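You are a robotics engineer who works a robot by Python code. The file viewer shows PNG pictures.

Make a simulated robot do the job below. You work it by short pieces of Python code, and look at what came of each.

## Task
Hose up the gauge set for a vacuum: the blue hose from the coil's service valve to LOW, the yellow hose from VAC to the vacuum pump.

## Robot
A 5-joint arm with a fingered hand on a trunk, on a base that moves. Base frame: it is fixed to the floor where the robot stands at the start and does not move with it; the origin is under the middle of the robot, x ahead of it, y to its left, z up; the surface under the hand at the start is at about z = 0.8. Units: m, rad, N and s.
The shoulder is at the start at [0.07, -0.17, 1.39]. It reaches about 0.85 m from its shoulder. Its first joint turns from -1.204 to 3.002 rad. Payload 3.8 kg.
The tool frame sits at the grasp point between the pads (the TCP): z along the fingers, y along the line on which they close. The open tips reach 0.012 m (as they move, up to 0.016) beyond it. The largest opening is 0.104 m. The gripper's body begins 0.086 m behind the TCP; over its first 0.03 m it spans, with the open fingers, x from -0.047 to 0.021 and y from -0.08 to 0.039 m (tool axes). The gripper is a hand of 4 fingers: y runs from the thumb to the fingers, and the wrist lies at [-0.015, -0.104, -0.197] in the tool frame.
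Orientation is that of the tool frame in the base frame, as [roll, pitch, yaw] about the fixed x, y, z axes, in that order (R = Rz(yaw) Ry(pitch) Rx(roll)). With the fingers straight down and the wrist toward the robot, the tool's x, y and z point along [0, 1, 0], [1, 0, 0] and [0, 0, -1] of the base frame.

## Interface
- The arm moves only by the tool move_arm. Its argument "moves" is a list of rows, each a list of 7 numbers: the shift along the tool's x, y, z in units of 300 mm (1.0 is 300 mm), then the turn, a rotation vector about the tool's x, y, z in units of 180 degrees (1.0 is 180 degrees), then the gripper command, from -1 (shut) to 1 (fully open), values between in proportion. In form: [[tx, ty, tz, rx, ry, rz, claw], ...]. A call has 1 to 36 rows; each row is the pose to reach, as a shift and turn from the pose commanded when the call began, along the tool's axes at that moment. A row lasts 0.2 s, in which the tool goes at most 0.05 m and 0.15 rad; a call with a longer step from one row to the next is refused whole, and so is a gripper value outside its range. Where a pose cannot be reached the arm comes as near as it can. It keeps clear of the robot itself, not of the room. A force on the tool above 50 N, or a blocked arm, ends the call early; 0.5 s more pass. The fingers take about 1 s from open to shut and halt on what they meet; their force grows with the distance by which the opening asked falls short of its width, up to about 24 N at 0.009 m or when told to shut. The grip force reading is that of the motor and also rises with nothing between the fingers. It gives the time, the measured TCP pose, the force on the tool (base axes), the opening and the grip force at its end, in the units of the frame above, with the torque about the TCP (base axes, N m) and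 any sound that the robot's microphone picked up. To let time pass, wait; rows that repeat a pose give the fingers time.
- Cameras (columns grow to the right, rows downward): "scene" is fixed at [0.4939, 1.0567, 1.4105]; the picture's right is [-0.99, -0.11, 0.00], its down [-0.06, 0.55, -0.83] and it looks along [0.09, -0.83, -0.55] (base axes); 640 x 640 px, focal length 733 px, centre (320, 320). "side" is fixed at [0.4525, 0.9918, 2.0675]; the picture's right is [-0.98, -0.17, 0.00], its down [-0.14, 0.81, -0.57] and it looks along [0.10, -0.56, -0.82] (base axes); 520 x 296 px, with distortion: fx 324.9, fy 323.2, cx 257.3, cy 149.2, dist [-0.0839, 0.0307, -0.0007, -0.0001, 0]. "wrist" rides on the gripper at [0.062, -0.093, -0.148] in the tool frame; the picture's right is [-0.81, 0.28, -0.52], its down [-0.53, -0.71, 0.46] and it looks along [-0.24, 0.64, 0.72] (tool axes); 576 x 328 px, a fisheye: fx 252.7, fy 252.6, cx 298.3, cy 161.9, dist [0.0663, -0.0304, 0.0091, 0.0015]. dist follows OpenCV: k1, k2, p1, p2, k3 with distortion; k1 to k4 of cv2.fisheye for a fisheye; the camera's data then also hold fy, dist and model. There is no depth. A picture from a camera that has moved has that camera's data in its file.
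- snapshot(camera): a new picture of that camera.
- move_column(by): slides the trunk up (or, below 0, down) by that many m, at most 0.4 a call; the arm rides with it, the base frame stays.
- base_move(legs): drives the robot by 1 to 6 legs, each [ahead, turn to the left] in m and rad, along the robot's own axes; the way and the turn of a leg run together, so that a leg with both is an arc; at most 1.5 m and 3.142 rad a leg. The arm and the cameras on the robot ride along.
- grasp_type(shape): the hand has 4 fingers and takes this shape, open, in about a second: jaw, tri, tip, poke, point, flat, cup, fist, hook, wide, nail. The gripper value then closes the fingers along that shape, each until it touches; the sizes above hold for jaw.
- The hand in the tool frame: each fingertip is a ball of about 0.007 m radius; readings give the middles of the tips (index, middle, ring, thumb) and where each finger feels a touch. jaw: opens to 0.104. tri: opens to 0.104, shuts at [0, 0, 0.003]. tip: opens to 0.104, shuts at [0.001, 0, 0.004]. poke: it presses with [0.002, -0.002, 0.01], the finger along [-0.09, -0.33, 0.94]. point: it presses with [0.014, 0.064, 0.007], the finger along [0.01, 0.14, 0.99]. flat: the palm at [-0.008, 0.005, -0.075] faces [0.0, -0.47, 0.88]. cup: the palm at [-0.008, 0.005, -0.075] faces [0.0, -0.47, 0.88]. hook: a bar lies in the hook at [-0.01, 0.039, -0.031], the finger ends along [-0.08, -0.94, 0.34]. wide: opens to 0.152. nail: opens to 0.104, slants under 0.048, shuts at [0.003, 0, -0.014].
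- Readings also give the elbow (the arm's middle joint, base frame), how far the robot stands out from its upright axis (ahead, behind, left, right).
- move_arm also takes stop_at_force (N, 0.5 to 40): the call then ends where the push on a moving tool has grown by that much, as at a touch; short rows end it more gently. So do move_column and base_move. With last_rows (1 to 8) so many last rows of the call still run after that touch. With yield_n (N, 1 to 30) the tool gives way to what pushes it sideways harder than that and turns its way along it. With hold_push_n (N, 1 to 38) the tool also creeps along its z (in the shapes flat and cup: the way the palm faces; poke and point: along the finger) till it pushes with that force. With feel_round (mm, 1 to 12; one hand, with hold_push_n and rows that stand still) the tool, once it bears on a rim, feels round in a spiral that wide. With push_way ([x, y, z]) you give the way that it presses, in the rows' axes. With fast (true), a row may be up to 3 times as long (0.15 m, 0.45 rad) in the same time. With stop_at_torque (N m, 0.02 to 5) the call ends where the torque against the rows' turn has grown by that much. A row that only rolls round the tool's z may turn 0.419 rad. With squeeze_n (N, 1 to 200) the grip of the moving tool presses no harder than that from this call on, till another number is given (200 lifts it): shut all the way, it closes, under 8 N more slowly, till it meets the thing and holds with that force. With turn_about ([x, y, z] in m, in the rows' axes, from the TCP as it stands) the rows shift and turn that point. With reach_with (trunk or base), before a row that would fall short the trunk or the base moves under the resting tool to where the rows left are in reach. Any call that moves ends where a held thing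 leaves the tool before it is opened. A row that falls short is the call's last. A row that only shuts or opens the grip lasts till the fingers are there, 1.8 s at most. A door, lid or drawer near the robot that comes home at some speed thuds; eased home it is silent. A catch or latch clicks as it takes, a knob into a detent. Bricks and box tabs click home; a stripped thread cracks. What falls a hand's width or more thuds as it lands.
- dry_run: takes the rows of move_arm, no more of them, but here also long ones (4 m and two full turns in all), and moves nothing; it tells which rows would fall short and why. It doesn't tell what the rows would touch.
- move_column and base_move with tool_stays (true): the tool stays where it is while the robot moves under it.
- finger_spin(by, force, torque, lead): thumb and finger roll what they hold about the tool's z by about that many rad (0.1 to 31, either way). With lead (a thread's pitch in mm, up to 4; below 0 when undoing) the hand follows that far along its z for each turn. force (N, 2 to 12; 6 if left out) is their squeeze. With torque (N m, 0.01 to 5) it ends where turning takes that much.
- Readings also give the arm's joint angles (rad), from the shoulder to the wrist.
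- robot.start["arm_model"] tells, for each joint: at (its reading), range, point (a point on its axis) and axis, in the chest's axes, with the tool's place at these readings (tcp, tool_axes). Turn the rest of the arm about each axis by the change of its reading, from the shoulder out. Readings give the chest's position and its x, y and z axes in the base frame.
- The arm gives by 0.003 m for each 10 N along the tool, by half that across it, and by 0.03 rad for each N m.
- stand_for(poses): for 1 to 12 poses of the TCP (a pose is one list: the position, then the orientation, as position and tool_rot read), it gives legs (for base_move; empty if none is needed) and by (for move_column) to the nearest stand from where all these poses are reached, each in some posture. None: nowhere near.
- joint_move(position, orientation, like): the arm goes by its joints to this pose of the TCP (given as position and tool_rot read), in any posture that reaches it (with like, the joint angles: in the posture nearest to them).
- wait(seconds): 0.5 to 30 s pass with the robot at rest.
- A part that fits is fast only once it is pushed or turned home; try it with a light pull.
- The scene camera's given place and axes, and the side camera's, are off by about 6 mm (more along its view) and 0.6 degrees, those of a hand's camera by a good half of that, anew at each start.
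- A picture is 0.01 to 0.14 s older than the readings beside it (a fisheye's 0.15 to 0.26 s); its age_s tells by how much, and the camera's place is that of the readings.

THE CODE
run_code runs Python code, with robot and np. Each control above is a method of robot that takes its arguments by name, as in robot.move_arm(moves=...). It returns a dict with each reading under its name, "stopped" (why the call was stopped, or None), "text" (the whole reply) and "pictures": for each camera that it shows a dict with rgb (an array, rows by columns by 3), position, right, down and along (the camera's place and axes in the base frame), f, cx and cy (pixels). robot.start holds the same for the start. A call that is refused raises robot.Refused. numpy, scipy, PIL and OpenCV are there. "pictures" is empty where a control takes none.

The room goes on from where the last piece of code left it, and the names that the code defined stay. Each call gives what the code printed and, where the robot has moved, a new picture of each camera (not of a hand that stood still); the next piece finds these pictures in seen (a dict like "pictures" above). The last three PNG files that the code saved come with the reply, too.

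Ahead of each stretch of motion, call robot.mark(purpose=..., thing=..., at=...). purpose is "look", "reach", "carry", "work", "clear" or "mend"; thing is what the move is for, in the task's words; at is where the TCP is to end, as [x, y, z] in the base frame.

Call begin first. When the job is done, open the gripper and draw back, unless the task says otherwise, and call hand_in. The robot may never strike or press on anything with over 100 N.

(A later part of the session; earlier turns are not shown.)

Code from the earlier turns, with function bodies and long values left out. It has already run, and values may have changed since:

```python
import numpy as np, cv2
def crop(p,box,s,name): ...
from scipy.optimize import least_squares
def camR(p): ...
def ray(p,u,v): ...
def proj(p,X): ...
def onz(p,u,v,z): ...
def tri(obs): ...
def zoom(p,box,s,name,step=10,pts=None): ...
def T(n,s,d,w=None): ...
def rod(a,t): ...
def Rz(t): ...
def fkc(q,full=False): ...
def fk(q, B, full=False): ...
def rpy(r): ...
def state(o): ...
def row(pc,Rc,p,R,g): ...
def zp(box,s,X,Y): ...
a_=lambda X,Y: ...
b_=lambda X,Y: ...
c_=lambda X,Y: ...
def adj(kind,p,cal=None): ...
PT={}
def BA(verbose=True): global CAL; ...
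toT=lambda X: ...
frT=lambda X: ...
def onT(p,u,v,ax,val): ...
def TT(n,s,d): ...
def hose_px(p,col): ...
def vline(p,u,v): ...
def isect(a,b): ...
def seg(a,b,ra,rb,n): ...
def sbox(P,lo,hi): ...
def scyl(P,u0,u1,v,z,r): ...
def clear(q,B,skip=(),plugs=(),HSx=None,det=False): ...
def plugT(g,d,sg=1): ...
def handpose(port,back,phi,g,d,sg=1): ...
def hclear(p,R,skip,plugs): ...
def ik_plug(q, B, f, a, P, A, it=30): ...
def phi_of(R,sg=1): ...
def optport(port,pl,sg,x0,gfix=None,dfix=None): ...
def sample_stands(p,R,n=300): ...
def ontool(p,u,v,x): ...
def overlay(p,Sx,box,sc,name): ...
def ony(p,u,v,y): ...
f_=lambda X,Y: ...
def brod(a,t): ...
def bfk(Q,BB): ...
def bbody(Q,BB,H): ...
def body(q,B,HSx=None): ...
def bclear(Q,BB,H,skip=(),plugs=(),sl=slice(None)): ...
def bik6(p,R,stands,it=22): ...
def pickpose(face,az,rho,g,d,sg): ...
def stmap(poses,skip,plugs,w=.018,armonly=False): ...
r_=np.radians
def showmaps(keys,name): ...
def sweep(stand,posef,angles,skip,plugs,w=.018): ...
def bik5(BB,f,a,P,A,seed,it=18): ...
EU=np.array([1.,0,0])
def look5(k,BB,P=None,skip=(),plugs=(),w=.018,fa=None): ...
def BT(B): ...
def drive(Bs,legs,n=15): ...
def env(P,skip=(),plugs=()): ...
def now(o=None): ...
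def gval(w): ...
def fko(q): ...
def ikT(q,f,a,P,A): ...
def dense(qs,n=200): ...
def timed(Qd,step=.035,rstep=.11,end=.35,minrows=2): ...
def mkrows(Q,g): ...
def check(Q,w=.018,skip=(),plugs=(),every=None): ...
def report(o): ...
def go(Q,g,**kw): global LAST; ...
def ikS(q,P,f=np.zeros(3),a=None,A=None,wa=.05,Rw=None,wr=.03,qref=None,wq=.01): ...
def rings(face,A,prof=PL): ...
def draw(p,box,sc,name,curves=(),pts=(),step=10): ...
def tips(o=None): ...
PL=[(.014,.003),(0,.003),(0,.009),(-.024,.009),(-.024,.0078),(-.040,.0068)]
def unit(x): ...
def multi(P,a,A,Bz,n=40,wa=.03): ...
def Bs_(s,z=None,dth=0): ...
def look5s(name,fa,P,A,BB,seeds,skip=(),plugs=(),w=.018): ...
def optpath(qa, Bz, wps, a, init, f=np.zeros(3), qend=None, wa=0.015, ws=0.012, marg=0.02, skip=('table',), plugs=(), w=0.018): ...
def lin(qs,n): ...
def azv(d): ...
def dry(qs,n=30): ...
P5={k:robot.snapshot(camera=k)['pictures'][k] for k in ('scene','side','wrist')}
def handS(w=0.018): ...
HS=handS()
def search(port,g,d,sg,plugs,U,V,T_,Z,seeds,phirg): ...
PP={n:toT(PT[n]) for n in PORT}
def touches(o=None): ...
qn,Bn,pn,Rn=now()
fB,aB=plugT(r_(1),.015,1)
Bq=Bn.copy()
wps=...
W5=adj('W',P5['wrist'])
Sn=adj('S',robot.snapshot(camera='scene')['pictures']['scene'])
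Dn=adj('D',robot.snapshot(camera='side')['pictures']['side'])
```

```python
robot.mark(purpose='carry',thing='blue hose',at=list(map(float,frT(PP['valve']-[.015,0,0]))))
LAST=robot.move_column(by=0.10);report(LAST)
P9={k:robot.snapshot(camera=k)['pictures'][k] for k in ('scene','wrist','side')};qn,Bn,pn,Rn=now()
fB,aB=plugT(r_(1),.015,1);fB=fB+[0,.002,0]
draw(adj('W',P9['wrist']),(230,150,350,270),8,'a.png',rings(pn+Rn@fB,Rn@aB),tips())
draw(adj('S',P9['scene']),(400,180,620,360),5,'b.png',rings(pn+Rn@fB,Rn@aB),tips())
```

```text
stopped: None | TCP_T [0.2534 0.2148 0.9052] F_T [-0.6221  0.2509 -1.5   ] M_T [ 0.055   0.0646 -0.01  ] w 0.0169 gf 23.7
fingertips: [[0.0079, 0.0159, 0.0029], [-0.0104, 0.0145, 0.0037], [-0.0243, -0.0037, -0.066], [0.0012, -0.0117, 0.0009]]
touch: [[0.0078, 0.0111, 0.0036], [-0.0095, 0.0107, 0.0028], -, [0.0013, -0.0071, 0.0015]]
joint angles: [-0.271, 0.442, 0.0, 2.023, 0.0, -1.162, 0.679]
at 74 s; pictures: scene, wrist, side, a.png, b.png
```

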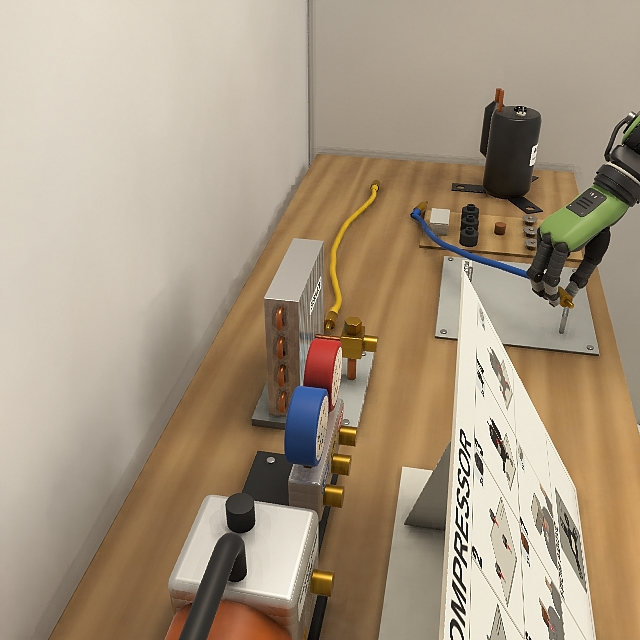

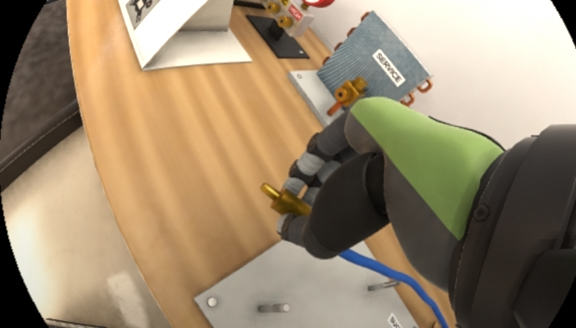

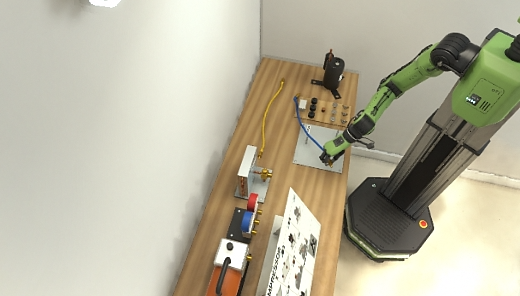

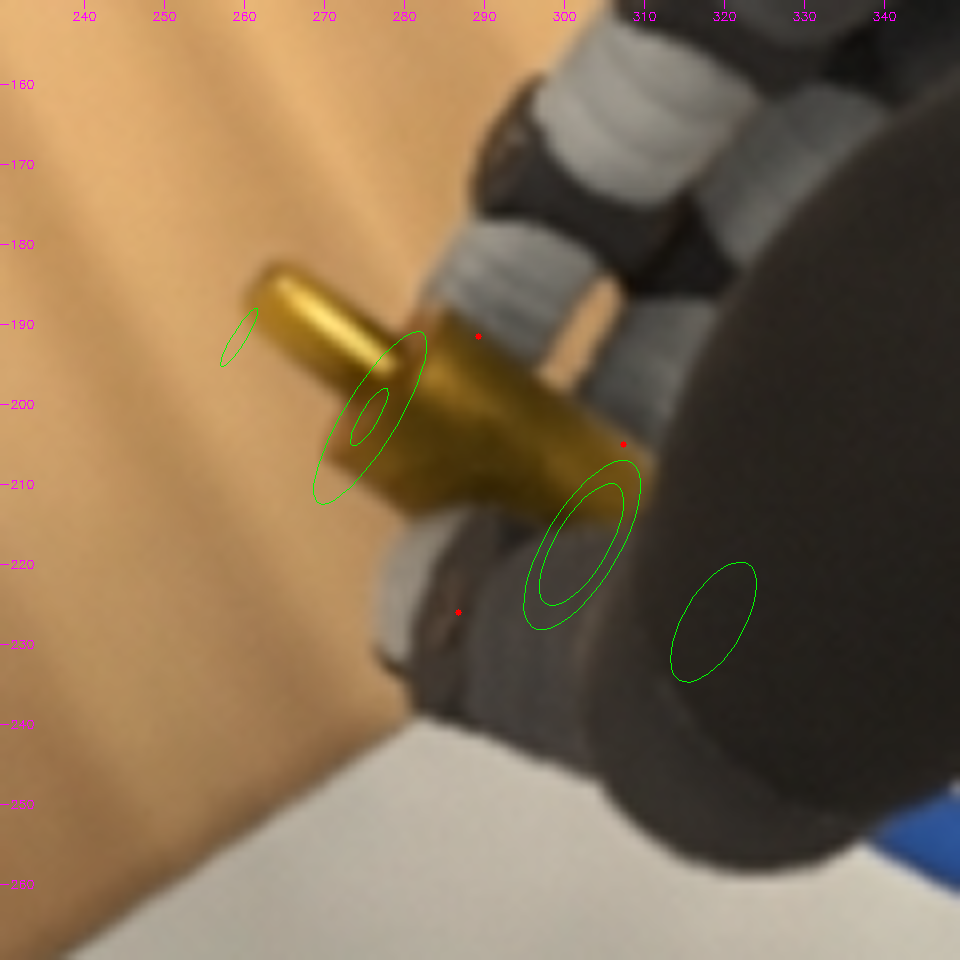

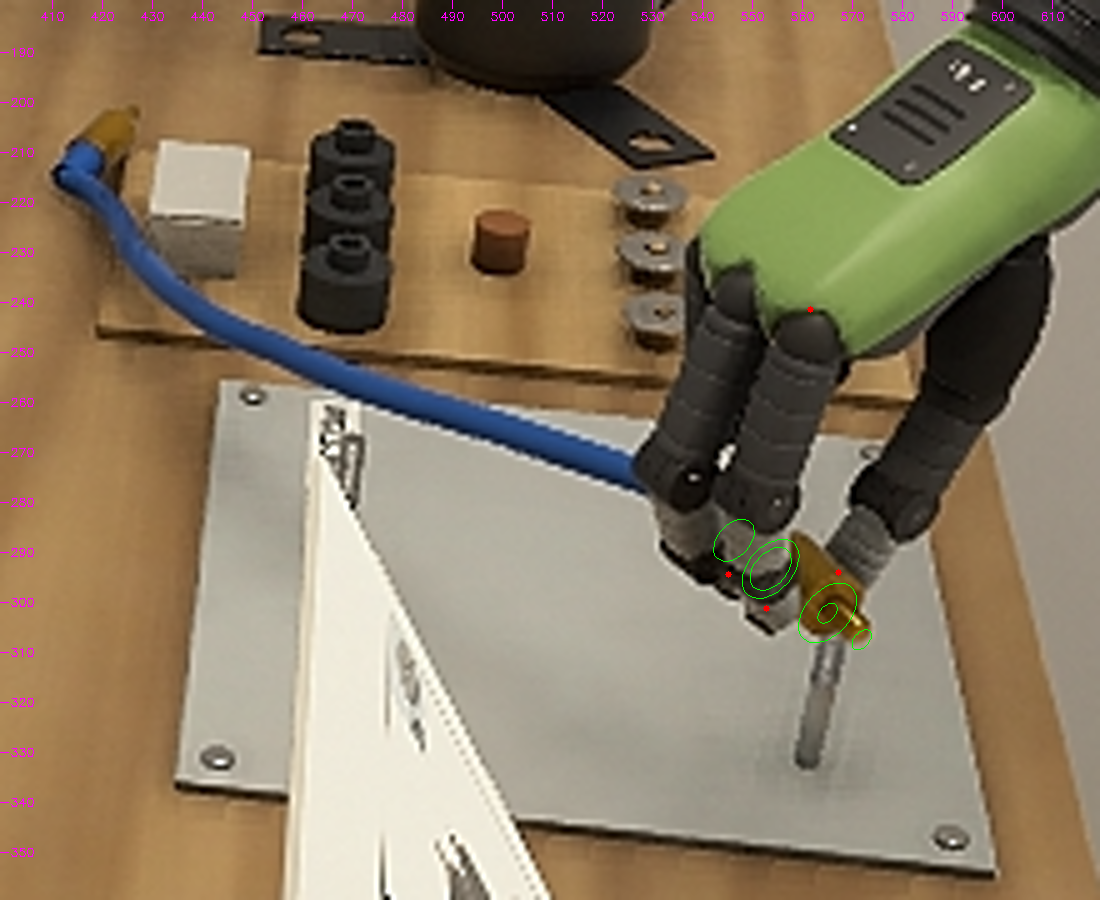

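```python
def fitplug(obs,x0=None):
    # obs: list of (cam, s, (u,v)) : pixel of the axis point s metres ahead of the body's front face
    qn,Bn,pn,Rn=now()
    def un(x): a=unit([1,x[3],x[4]]);return x[:3],a
    def res(x):
        f,a=un(x);r=[proj(c,frT(pn+Rn@(f+a*s)))-uv for c,s,uv in obs];return np.r_[np.ravel(r),(x-[.015,.002,.002,0,0])/[.005,.003,.003,.2,.2]*.5]
    s=least_squares(res,[.015,.002,.002,0,0],x_scale=[.001,.001,.001,.05,.05]);f,a=un(s.x);print('f',f,'a',a,'res',np.round(s.fun[:-5],1));return f,a
W9=adj('W',P9['wrist']);S9=adj('S',P9['scene'])
zoom(S9,(545,275,590,320),20,'a.png',step=5)
fB,aB=fitplug([(W9,.014,(262.3,185.3)),(W9,0,(277,197)),(W9,-.024,(305.5,214.5)),(S9,.014,(571.8,305.3)),(S9,0,(565.5,300.5))])
draw(W9,(230,150,350,270),8,'b.png',rings(pn+Rn@fB,Rn@aB),tips())
SDP=[[.3,.1,1.2,-1.3,2.3],[-.5,.6,1.6,0,2.8],[-.9,2.2,1.8,0,-1.0],[-.8,1.5,1.6,.5,-2.],[-.3,.5,1.6,-.5,-2.8]]
for s_ in (.15,.22,.31):
    look5s('valve',(fB,aB),PP['valve']-[.009,0,0],EU,[Bs_(s_,z) for z in (1.3,1.39,1.48)],SDP,('valve',))
```

```text
f [ 0.0162  0.0036 -0.002 ] a [0.9969 0.0732 0.0295] res [-0.7  0.4  0.9 -0.3 -0.7  0.  -0.4  0.2 -0.2 -0.8]
   valve [-0.145  0.164  1.3    1.009] --
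   valve [-0.145  0.164  1.39   1.009] [ 0.41  0.4   1.1  -1.83  2.3 ] roll 10.8 sv 0.085 [(0.0265, 'vbody', 1), (0.0358, 'board', 49)]
   valve [-0.145  0.164  1.48   1.009] [ 0.48  0.36  0.67 -1.42  2.32] roll 15.0 sv 0.052 [(0.0265, 'vbody', 1), (0.0492, 'cplate', 0)]
   valve [-0.108  0.223  1.3    1.009] [-1.08  1.74  1.8  -0.04 -1.94] roll 64.9 sv 0.036 [(0.0262, 'vbody', 1), (0.0421, 'cplate', 1)]
   valve [-0.108  0.223  1.39   1.009] --
   valve [-0.108  0.223  1.48   1.009] [ 0.25  0.38  1.01 -1.61  2.36] roll 9.1 sv 0.079 [(0.0265, 'vbody', 1), (0.0304, 'board', 49)]
   valve [-0.06   0.299  1.3    1.009] [-0.71  0.86  1.25  0.98 -2.57] roll 114.4 sv 0.035 [(-0.004, 'studs', 49), (0.0119, 'cplate', 8)]
   valve [-0.06   0.299  1.39   1.009] --
   valve [-0.06   0.299  1.48   1.009] [-0.    0.41  1.28 -1.74  2.42] roll 2.6 sv 0.094 [(0.0103, 'board', 49), (0.0257, 'vbody', 5)]
at 74 s; pictures: a.png, b.png
```

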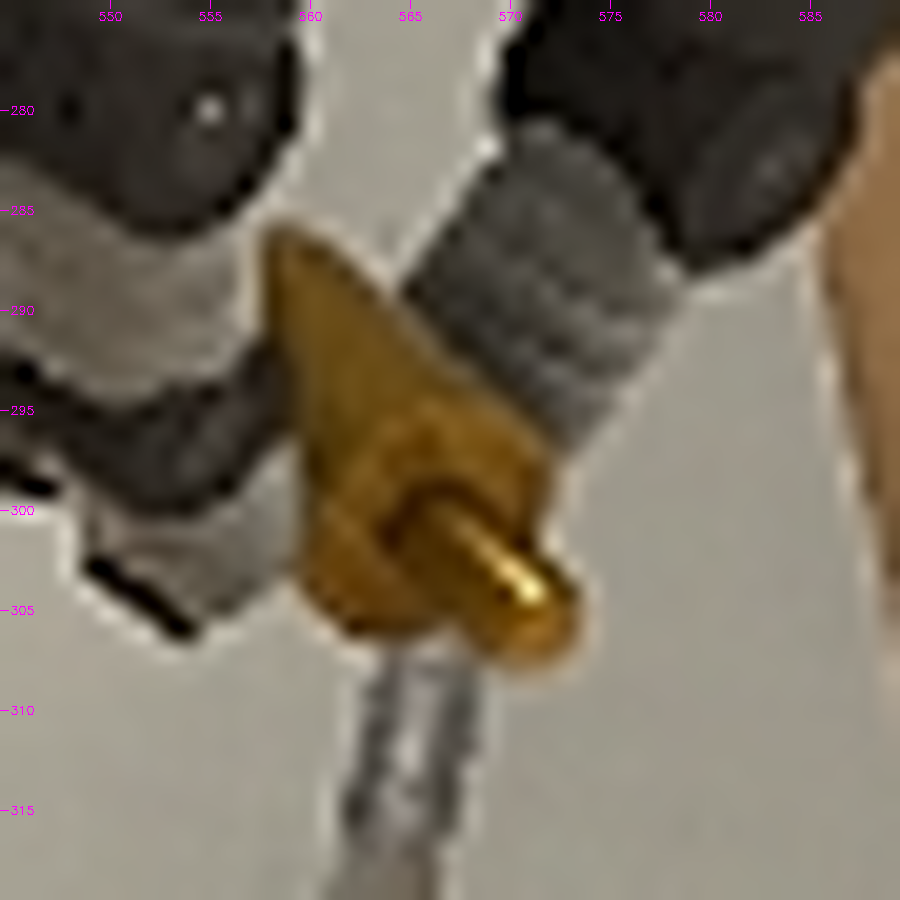

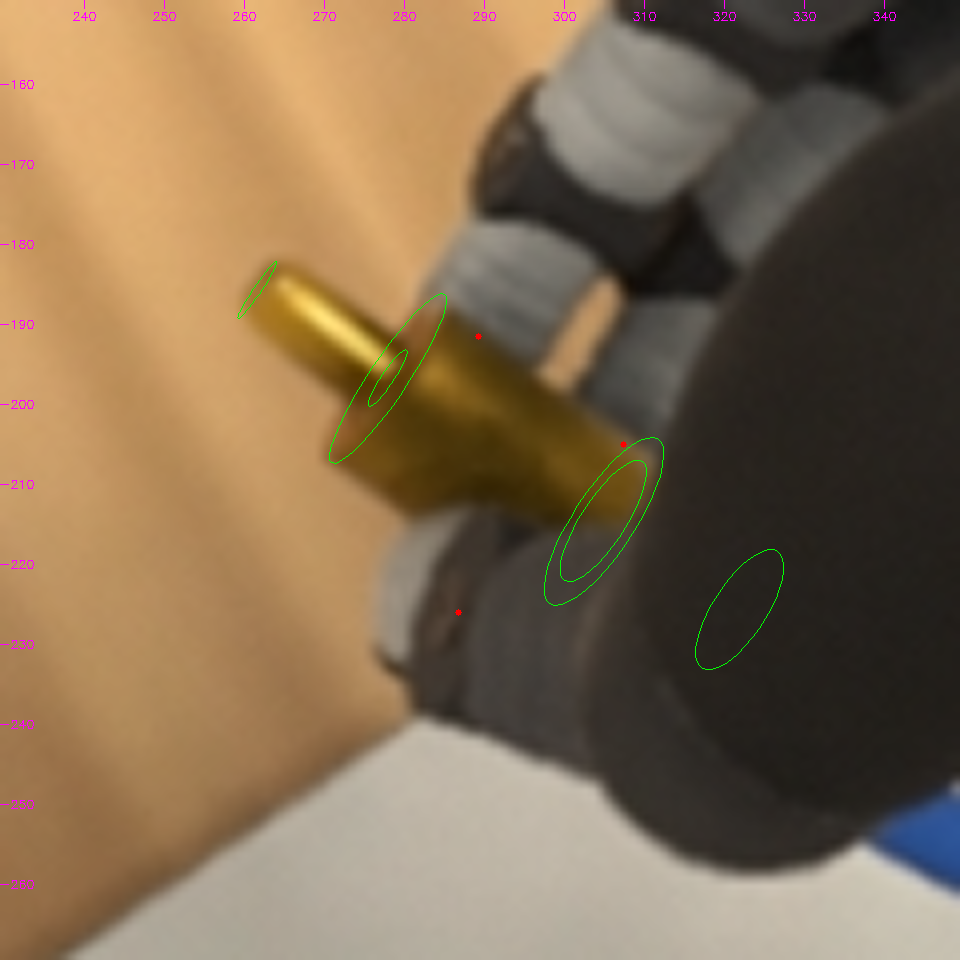

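```python
qn,Bn,pn,Rn=now()
wps=[([.275,.195,.965],[-.45,.85,.2],.6),([.315,.18,1.01],[-.3,.9,.3],.6),([.36,.165,1.03],[-.15,.92,.35],1)]
QA=optpath(qn,Bn,wps,aB,lin([qn,[-.4,.8,2.2,-1.4,1.3]],3),wa=.03,ws=.01)
Bt=Bs_(.15);print(fk(QA[-1],Bt)[0])
qe,e=ik_plug([.41,.4,1.1,-1.83,2.3],Bt,fB,aB,PP['valve']-[.036,0,0],EU);print(qe,e)
wps=[([.47,.35,1.03],[0,.92,.35],.6),([.495,.41,1.03],[.15,.9,.35],1),([.47,.39,.99],[.6,.7,.25],.6),([.44,.35,.935],[.9,.3,.12],.6),([.425,.328,.89],[1,.05,.03],1)]
QB=optpath(QA[-1],Bt,wps,aB,lin([QA[-1],[.2,.4,1.6,-1.4,1.0],qe],7)[1:6],qend=qe,wa=.04,ws=.008,marg=.025)
```

```text
[0.275 0.196 0.965] [-0.43  0.72  2.18 -1.06  1.13] a [-0.39  0.91  0.12] z [ 0.1   0.2  -0.97] (0.0936, 'studs', 18)
   [0.315 0.182 1.009] [-0.5   1.02  2.22 -1.07  1.56] a [-0.27  0.94  0.21] z [ 0.14  0.28 -0.95] (0.1357, 'studs', 18)
   [0.36  0.165 1.03 ] [-0.55  1.22  2.17 -1.09  1.93] a [-0.11  0.95  0.28] z [ 0.19  0.32 -0.93] (0.1565, 'studs', 18)
[0.4398 0.2923 1.0299]
[ 0.3395  0.3785  1.23   -1.8929  2.3374] 2.124465048325419e-10
   [0.47 0.35 1.03] [-0.18  0.83  2.03 -1.17  1.57] a [-0.    0.93  0.37] z [ 0.22  0.39 -0.89] (0.0794, 'coil', 10)
   [0.495 0.409 1.03 ] [ 0.14  0.6   1.83 -1.33  1.43] a [0.19 0.89 0.41] z [ 0.17  0.41 -0.9 ] (0.0604, 'coil', 10)
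   [0.47  0.39  0.989] [ 0.24  0.5   1.72 -1.68  1.68] a [0.62 0.73 0.28] z [ 0.05  0.36 -0.93] (0.0621, 'coil', 1)
   [0.44  0.35  0.935] [ 0.25  0.44  1.58 -1.89  2.07] a [0.93 0.35 0.12] z [ 0.05  0.29 -0.95] (0.0446, 'vbody', 0)
   [0.425 0.328 0.89 ] [ 0.26  0.4   1.42 -1.92  2.29] a [0.99 0.09 0.05] z [ 0.06  0.23 -0.97] (0.0387, 'pvalve', 0)
at 74 s; pictures: none, as the robot has not moved
```

```python
wps=[([.275,.197,.94],[-.45,.87,.15],.6),([.315,.18,.955],[-.3,.92,.22],.6),([.36,.165,.95],[-.15,.93,.3],1)]
QA=optpath(qn,Bn,wps,aB,lin([qn,[-.5,1.0,2.1,-1.0,1.6]],3),wa=.03,ws=.01)
Q=timed(dense(np.vstack([qn,QA])),step=.02,rstep=.08,end=.25);check(Q)
o=go(Q,-1)
if not o['stopped']:
    LAST=robot.move_column(by=float(min(.09,LAST['trunk travel left (down, up)'][1]-.004)));report(LAST)
```

```text
[0.275 0.198 0.94 ] [-0.39  0.64  2.1  -1.03  1.02] a [-0.41  0.91  0.09] z [ 0.09  0.17 -0.98] (0.0692, 'studs', 18)
   [0.315 0.181 0.954] [-0.44  0.82  2.07 -0.96  1.33] a [-0.3   0.94  0.18] z [ 0.1   0.25 -0.96] (0.0815, 'studs', 18)
   [0.36  0.165 0.95 ] [-0.44  0.91  1.95 -0.88  1.58] a [-0.15  0.95  0.28] z [ 0.11  0.32 -0.94] (0.0776, 'studs', 18)
rows 10 min clear (0.0496, 'studs', 18) at 0 end (0.0776, 'studs', 18)
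stopped: None | TCP_T [0.3612 0.1641 0.9504] F_T [-0.3151  0.1753 -1.6   ] M_T [0.0092 0.0108 0.02  ] w 0.0169 gf 23.9
fingertips: [[0.0079, 0.0159, 0.0029], [-0.0104, 0.0145, 0.0037], [-0.0243, -0.0037, -0.066], [0.0012, -0.0117, 0.0009]]
touch: [[0.0082, 0.0113, 0.0027], [-0.0092, 0.0107, 0.0034], -, [-0.0003, -0.0061, 0.0019]]
joint angles: [-0.445, 0.911, 0.0, 1.946, 0.0, -0.874, 1.588]
joints allow a turn about the tool's z of: [0.175, -0.175]
err mm [ 0.822  -0.5449  1.3779] rot deg [ 0.1368 -0.0852  0.0116]
stopped: None | TCP_T [0.3612 0.1646 1.0404] F_T [-0.0561  0.6977  0.1   ] M_T [0.0674 0.0355 0.01  ] w 0.0169 gf 24.1
fingertips: [[0.0079, 0.0159, 0.0029], [-0.0104, 0.0145, 0.0037], [-0.0243, -0.0037, -0.066], [0.0012, -0.0117, 0.0009]]
touch: [[0.0079, 0.0113, 0.0039], [-0.0102, 0.0097, 0.003], -, [-0.0002, -0.0064, 0.0023]]
joint angles: [-0.445, 0.915, 0.0, 1.953, 0.0, -0.88, 1.592]
at 79 s; pictures: scene, wrist, side
```

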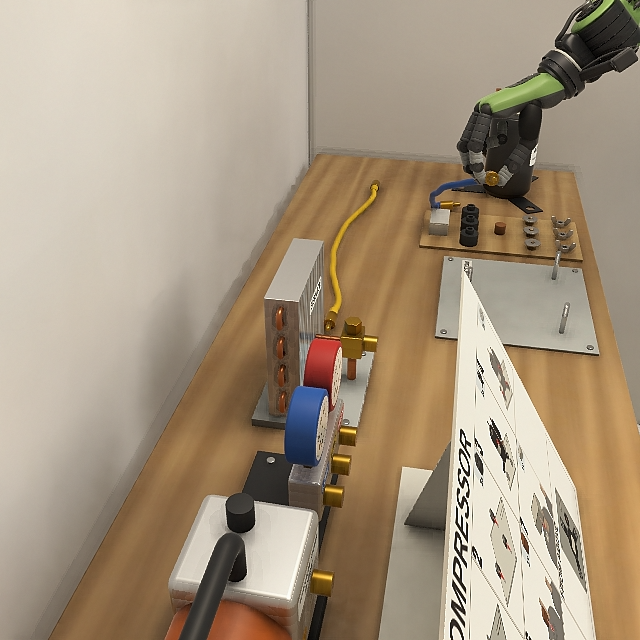

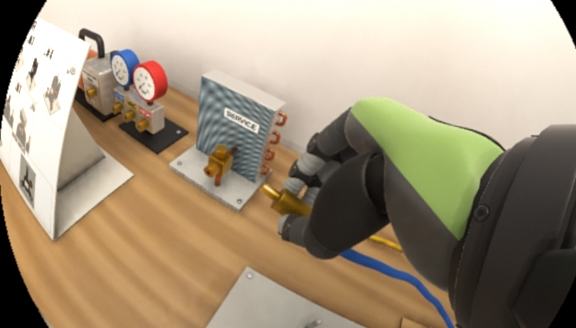

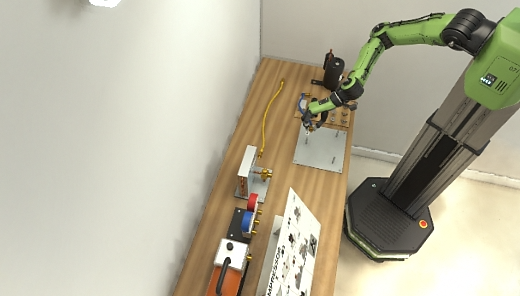

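```python
P10=dict(seen);Sn=adj('S',P10['scene']);Dn=adj('D',P10['side'])
zoom(Sn,(410,165,510,250),11,'a.png',step=5);zoom(Dn,(285,82,335,140),18,'b.png',step=5)
zoom(P10['wrist'],(0,30,300,240),4,'c.png',step=20)
```

```text
at 79 s; pictures: a.png, b.png, c.png
```

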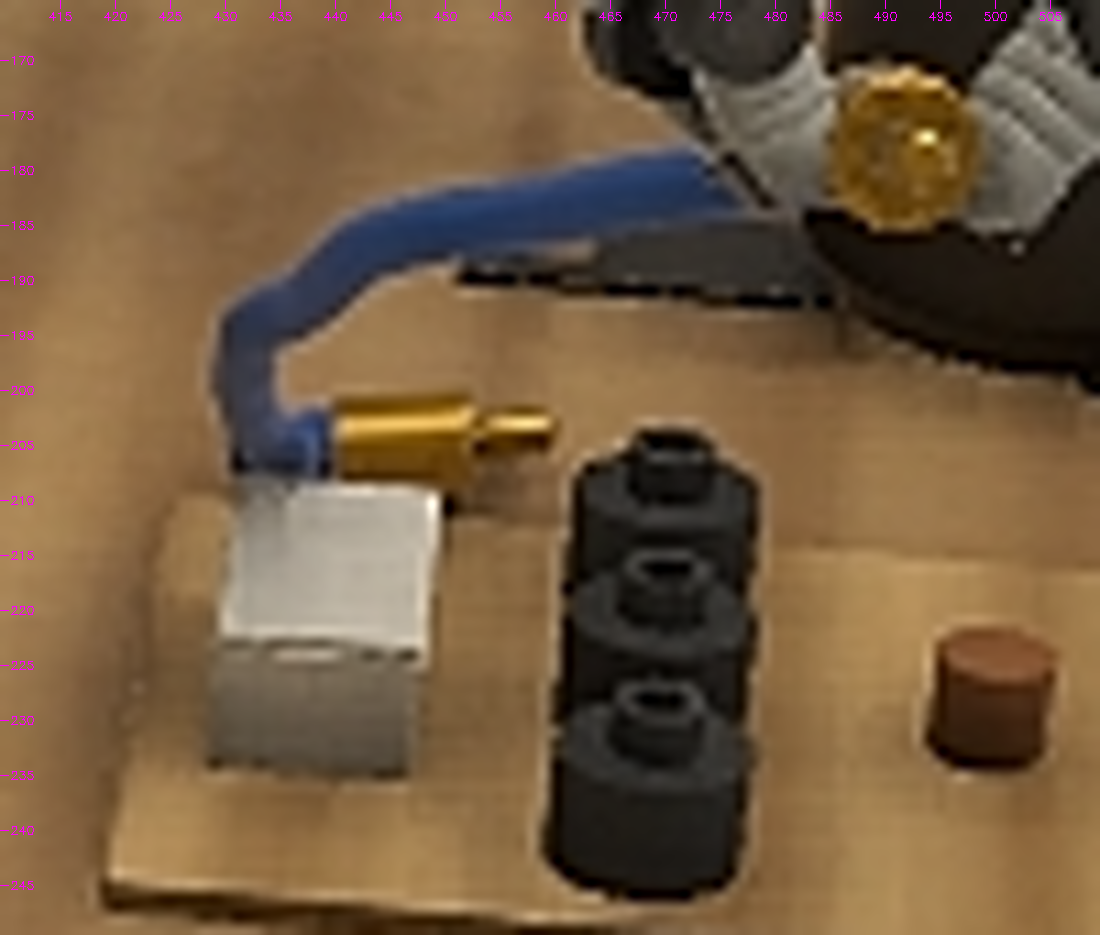

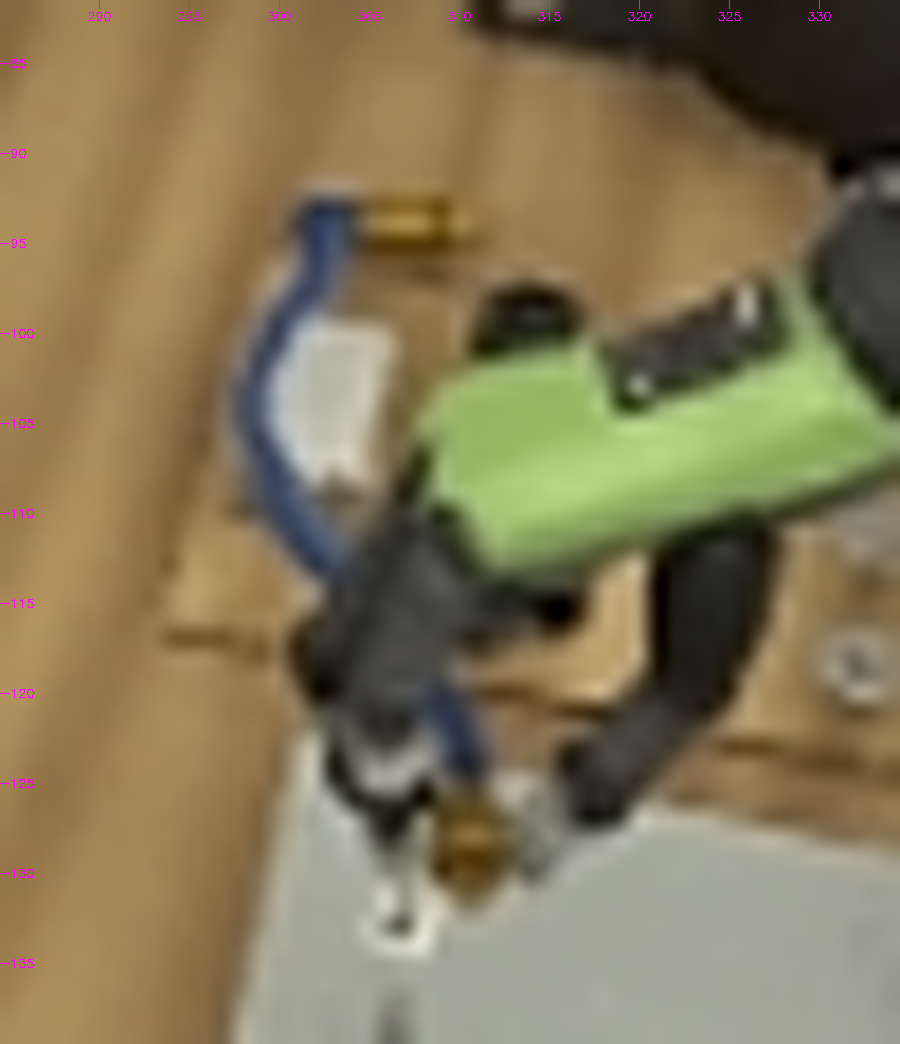

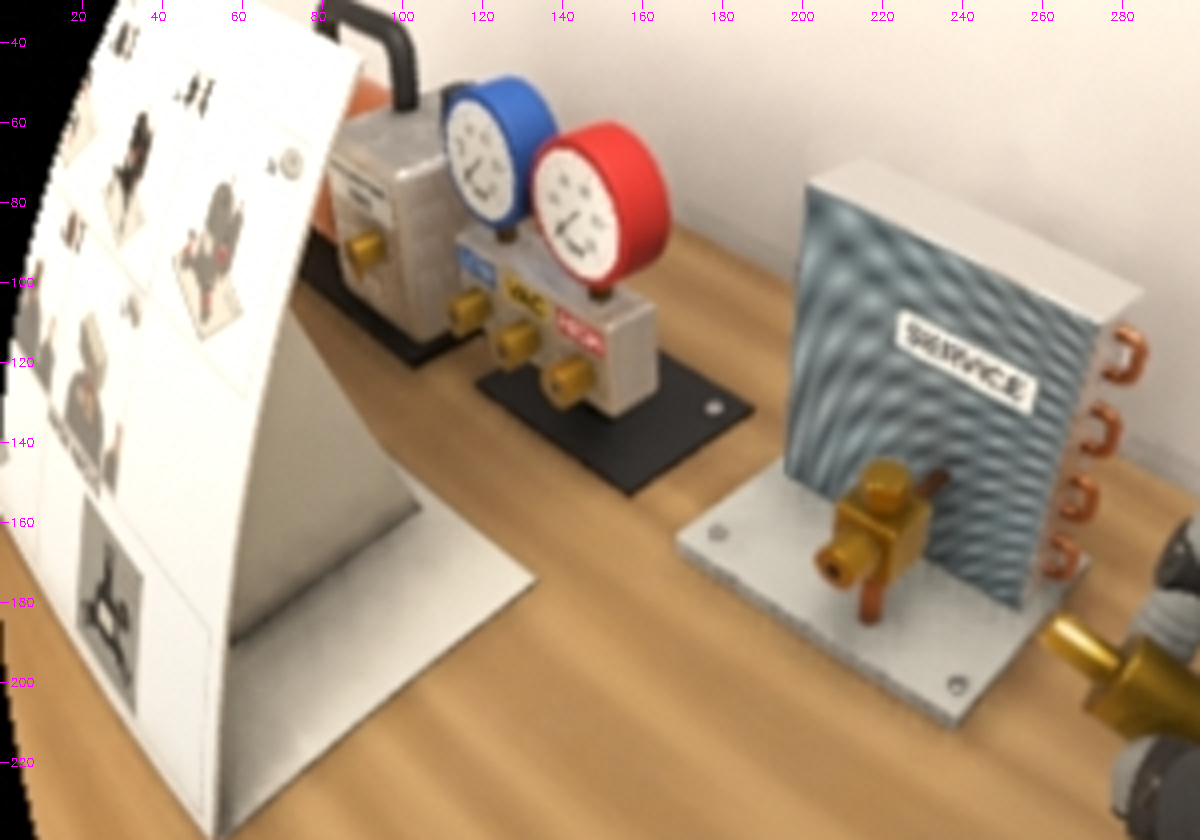

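```python
qn,Bn,pn,Rn=now()
Aboot=onT(Sn,431.5,204.5,2,.8096);print(Aboot,onT(Sn,460,203.5,2,.8096),toT(tri([(Sn,446,204),(Dn,307,93.6)])[0]))
path=drive(Bn,[[.35,-.5]],8)
for b in path: p=fk(qn,b)[0];print(np.round(b,3),np.round(p,3),round(np.linalg.norm((p-Aboot)[:2]),3),clear(qn,b,(),(),HS,True)[0])
look5s('valve',(fB,aB),PP['valve']-[.009,0,0],EU,[path[-1]],SDP[:1],('valve',))
look5s('valve',(fB,aB),PP['valve']-[.04,0,0],EU,[path[-1]],SDP[:1],('valve',))
```

```text
[ 0.4452 -0.2477  0.8096] [ 0.3907 -0.2632  0.8096] [ 0.4164 -0.2558  0.8094]
[-0.2    0.072  1.477  0.947] [0.393 0.164 1.041] 0.415 (0.1681, 'studs', 18)
[-0.173  0.107  1.477  0.884] [0.424 0.162 1.041] 0.41 (0.1541, 'coil', 0)
[-0.145  0.14   1.477  0.822] [0.455 0.157 1.041] 0.405 (0.1347, 'coil', 0)
[-0.114  0.171  1.477  0.759] [0.486 0.151 1.041] 0.401 (0.1221, 'coil', 0)
[-0.081  0.2    1.477  0.697] [0.516 0.143 1.041] 0.397 (0.1185, 'coil', 0)
[-0.047  0.227  1.477  0.634] [0.546 0.132 1.041] 0.393 (0.1247, 'coil', 0)
[-0.011  0.252  1.477  0.572] [0.575 0.12  1.041] 0.39 (0.1337, 'coil', 18)
[0.027 0.275 1.477 0.509] [0.603 0.107 1.041] 0.388 (0.1066, 'table', 73)
   valve [0.027 0.275 1.477 0.509] [-0.07  0.03  1.57 -1.44  2.04] roll 37.2 sv 0.116 [(0.0264, 'vbody', 1), (0.0463, 'cplate', 0)]
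   valve [0.027 0.275 1.477 0.509] [-0.16  0.    1.65 -1.42  2.04] roll 38.9 sv 0.113 [(0.0573, 'vbody', 1), (0.0658, 'cplate', 0)]
at 79 s; pictures: none, as the robot has not moved
```

```python
LAST=robot.base_move(legs=[[.35,-.5]]);report(LAST);print(now()[1])
P11={k:robot.snapshot(camera=k)['pictures'][k] for k in ('scene','wrist','side')}
Sn=adj('S',P11['scene']);zoom(Sn,(300,130,510,300),6,'a.png')
```

```text
stopped: None | TCP_T [0.6047 0.112  1.0419] F_T [-0.2269 -0.9212 -0.4   ] M_T [ 0.0522 -0.0259 -0.02  ] w 0.0169 gf 24.0
fingertips: [[0.0079, 0.0159, 0.0029], [-0.0104, 0.0145, 0.0037], [-0.0243, -0.0037, -0.066], [0.0011, -0.0108, 0.0005]]
touch: [[0.0081, 0.011, 0.003], [-0.0102, 0.0097, 0.0034], -, [0.0005, -0.0075, 0.0024]]
joint angles: [-0.449, 0.92, 0.0, 1.957, 0.0, -0.881, 1.597]
[0.0275 0.2779 1.4769 0.5128]
at 82 s; pictures: scene, wrist, side, a.png
```

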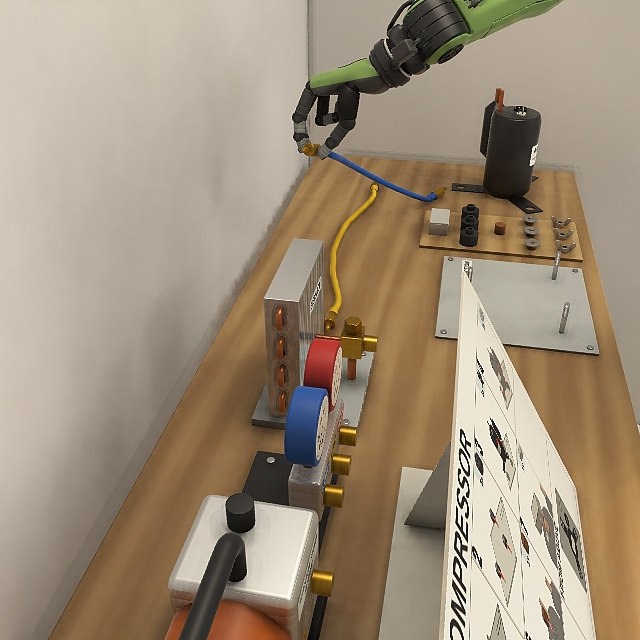

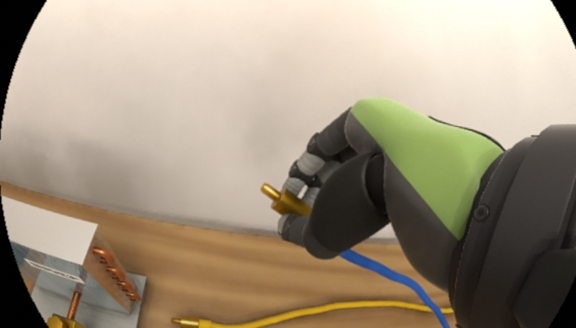

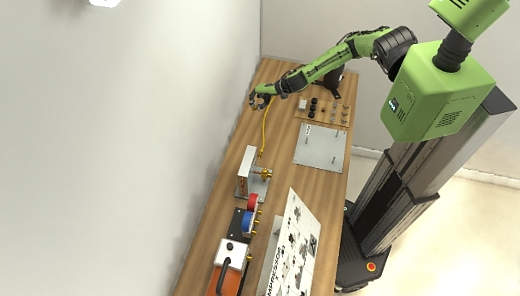

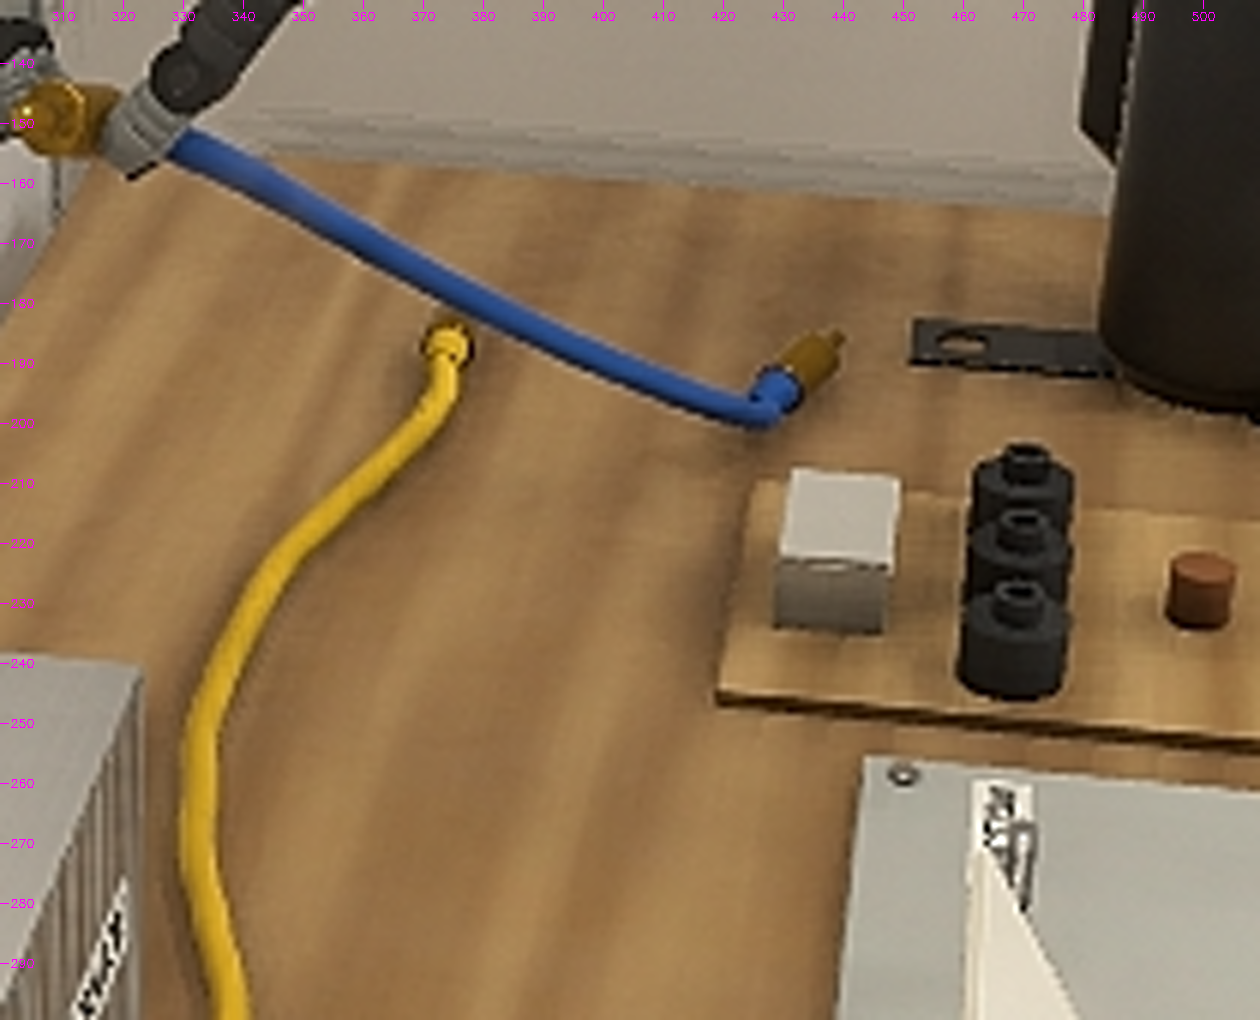

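```python
qn,Bn,pn,Rn=now();print(Rn@aB)
qe=ikT([-.16,0,1.65,-1.42,2.04],fB,aB,PP['valve']-[.036,0,0],EU)
wps=[([.65,.2,1.06],[.35,.87,.35],.7),([.645,.28,1.085],[.3,.87,.4],.6),([.585,.36,1.09],[.15,.9,.4],.6),([.505,.41,1.05],[.1,.92,.35],1),([.465,.39,.995],[.55,.75,.3],.6),([.44,.355,.94],[.88,.4,.15],.6),([.425,.33,.895],[1,.08,.03],1)]
QB=optpath(qn,Bn,wps,aB,lin([qn,[.3,.3,1.5,-1.0,.8],[.2,.0,1.7,-1.2,1.0],qe],9)[1:8],qend=qe,wa=.04,ws=.008,marg=.025)
Q=timed(dense(np.vstack([qn,QB,qe])),step=.025,rstep=.1,end=.2);check(Q);print(robot.dry_run(moves=mkrows(Q,-1))['text'])
```

```text
[0.3214 0.9052 0.2781]
   [0.649 0.199 1.06 ] [-0.12  0.61  1.9  -1.01  1.31] a [0.34 0.86 0.38] z [ 0.3   0.31 -0.9 ] (0.0651, 'wall', 14)
   [0.645 0.28  1.085] [ 0.03  0.4   1.94 -1.16  1.08] a [0.28 0.88 0.39] z [ 0.24  0.35 -0.9 ] (0.0654, 'wall', 14)
   [0.585 0.36  1.09 ] [ 0.05  0.17  2.04 -1.28  0.83] a [0.16 0.91 0.39] z [ 0.11  0.4  -0.91] (0.0935, 'coil', 9)
   [0.505 0.41  1.05 ] [-0.01 -0.04  2.04 -1.4   0.73] a [0.18 0.91 0.38] z [-0.12  0.43 -0.89] (0.0641, 'coil', 10)
   [0.465 0.39  0.995] [-0.08 -0.03  1.97 -1.48  1.11] a [0.56 0.77 0.31] z [-0.21  0.53 -0.82] (0.0544, 'coil', 14)
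   [0.44  0.355 0.94 ] [-0.15  0.    1.88 -1.5   1.59] a [0.89 0.43 0.15] z [-0.13  0.62 -0.78] (0.0424, 'vbody', 1)
   [0.425 0.33  0.895] [-0.18  0.02  1.76 -1.48  1.93] a [0.99 0.12 0.03] z [-0.02  0.62 -0.78] (0.0379, 'pvalve', 1)
rows 34 min clear (0.0362, 'pvalve', 1) at 29 end (0.0374, 'pvalve', 1)
every row is in reach
fingertips at the last pose, as now bent (base frame): [[0.462, 0.282, 0.857], [0.444, 0.284, 0.857], [0.424, 0.257, 0.921], [0.455, 0.302, 0.875]]
at 82 s; pictures: scene, wrist, side
```

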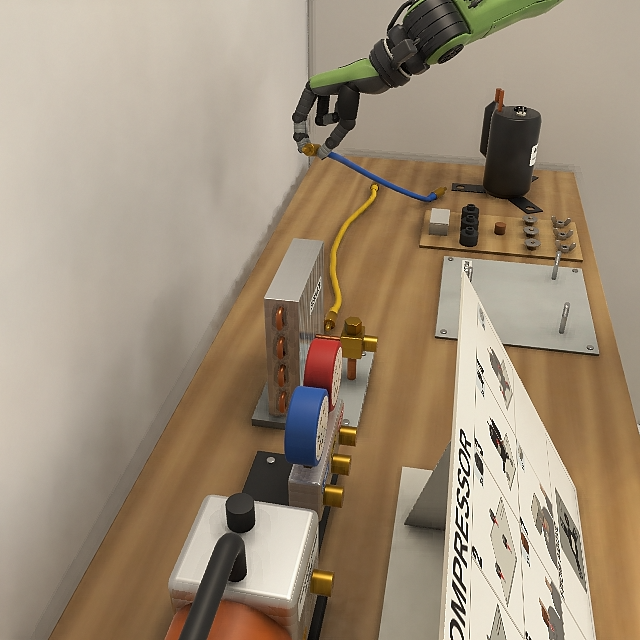

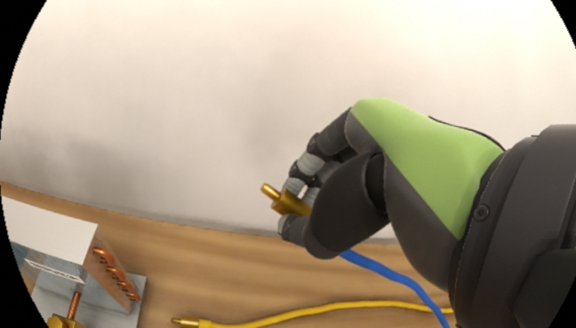

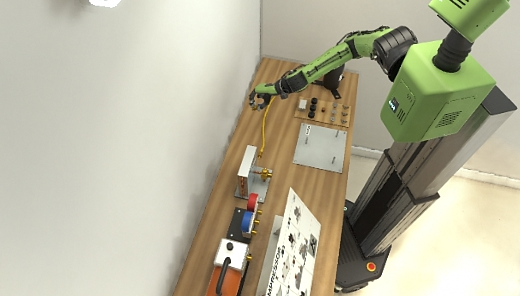

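```python
Q=timed(dense(np.vstack([qn,QB[:4]])),step=.025,rstep=.1,end=.2);check(Q)
o=go(Q,-1)
```

```text
rows 19 min clear (0.0583, 'wall', 14) at 7 end (0.0641, 'coil', 10)
stopped: None | TCP_T [0.5061 0.4089 1.0492] F_T [ 0.1558 -0.6897  0.    ] M_T [0.0299 0.0024 0.02  ] w 0.0166 gf 24.5
fingertips: [[0.0081, 0.0151, 0.0029], [-0.0104, 0.0145, 0.0037], [-0.0243, -0.0037, -0.066], [0.0009, -0.0121, 0.0017]]
touch: [[0.0073, 0.0108, 0.0031], [-0.0098, 0.0095, 0.0031], -, [-0.0005, -0.0069, 0.0024]]
joint angles: [-0.012, -0.037, 0.0, 2.037, 0.0, -1.391, 0.73]
joints allow a turn about the tool's z of: [0.0, 0.0]
err mm [ 0.0912 -0.872  -1.7525] rot deg [ 0.0736 -0.1744 -0.1917]
at 87 s; pictures: scene, wrist, side
```

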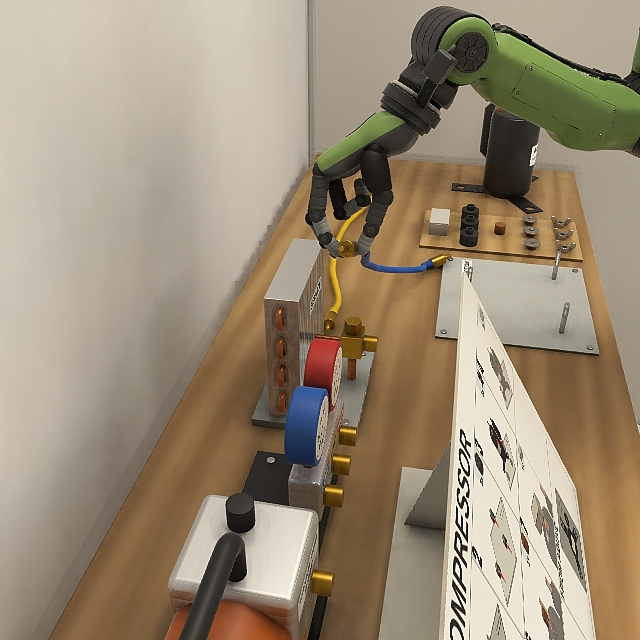

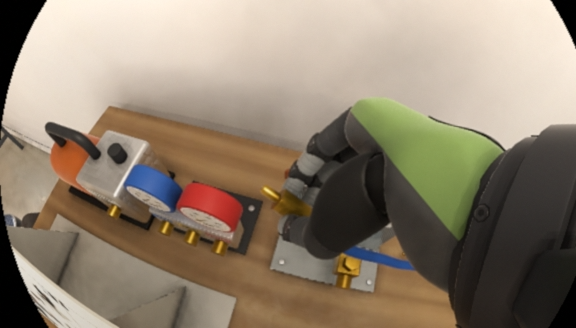

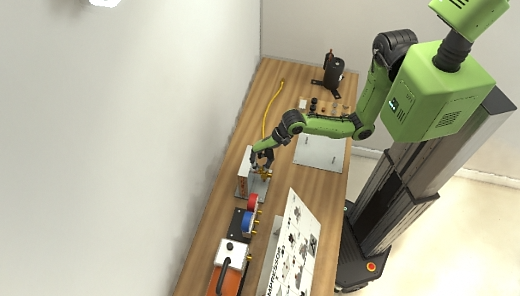

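```python
P12=dict(seen);O12=LAST
qn,Bn,pn,Rn=now()
qe=ikT(qe,fB,aB,PP['valve']-[.032,0,0],EU)
Q=timed(dense(np.vstack([qn,QB[4:],qe])),step=.02,rstep=.09,end=.2);check(Q)
o=go(Q,-1)
def snaps(): return {k:robot.snapshot(camera=k)['pictures'][k] for k in ('scene','wrist','side')}
def portrings(n): return rings(PP[n],EU,[(0,.004),(0,.0102),(.018,.0102)])
def view(n,P,sbox_,sc=14):
    qn,Bn,pn,Rn=now();c=rings(pn+Rn@fB,Rn@aB,PL[:4])+portrings(n)
    draw(adj('W',P['wrist']),(215,140,325,240),10,'a.png',c,step=5);draw(adj('S',P['scene']),sbox_,sc,'b.png',c,step=5)
P13=snaps();view('valve',P13,(355,315,435,370))
```

```text
rows 19 min clear (0.032, 'pvalve', 1) at 18 end (0.032, 'pvalve', 1)
stopped: None | TCP_T [0.433  0.329  0.8693] F_T [1.7736 1.6475 0.4   ] M_T [ 0.0215 -0.0183  0.03  ] w 0.0161 gf 24.2
fingertips: [[0.0073, 0.013, 0.0035], [-0.0092, 0.0135, 0.002], [-0.0243, -0.0037, -0.066], [0.0026, -0.0125, 0.0018]]
touch: [[0.0069, 0.0091, 0.0017], [-0.0068, 0.0093, 0.0019], -, [0.0022, -0.008, 0.0017]]
joint angles: [-0.141, 0.017, 0.0, 1.644, 0.0, -1.435, 2.046]
joints allow a turn about the tool's z of: [0.0, 0.0]
err mm [0.5856 0.9638 0.1009] rot deg [-0.195  -0.0414  0.0315]
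at 91 s; pictures: scene, wrist, side, a.png, b.png
```

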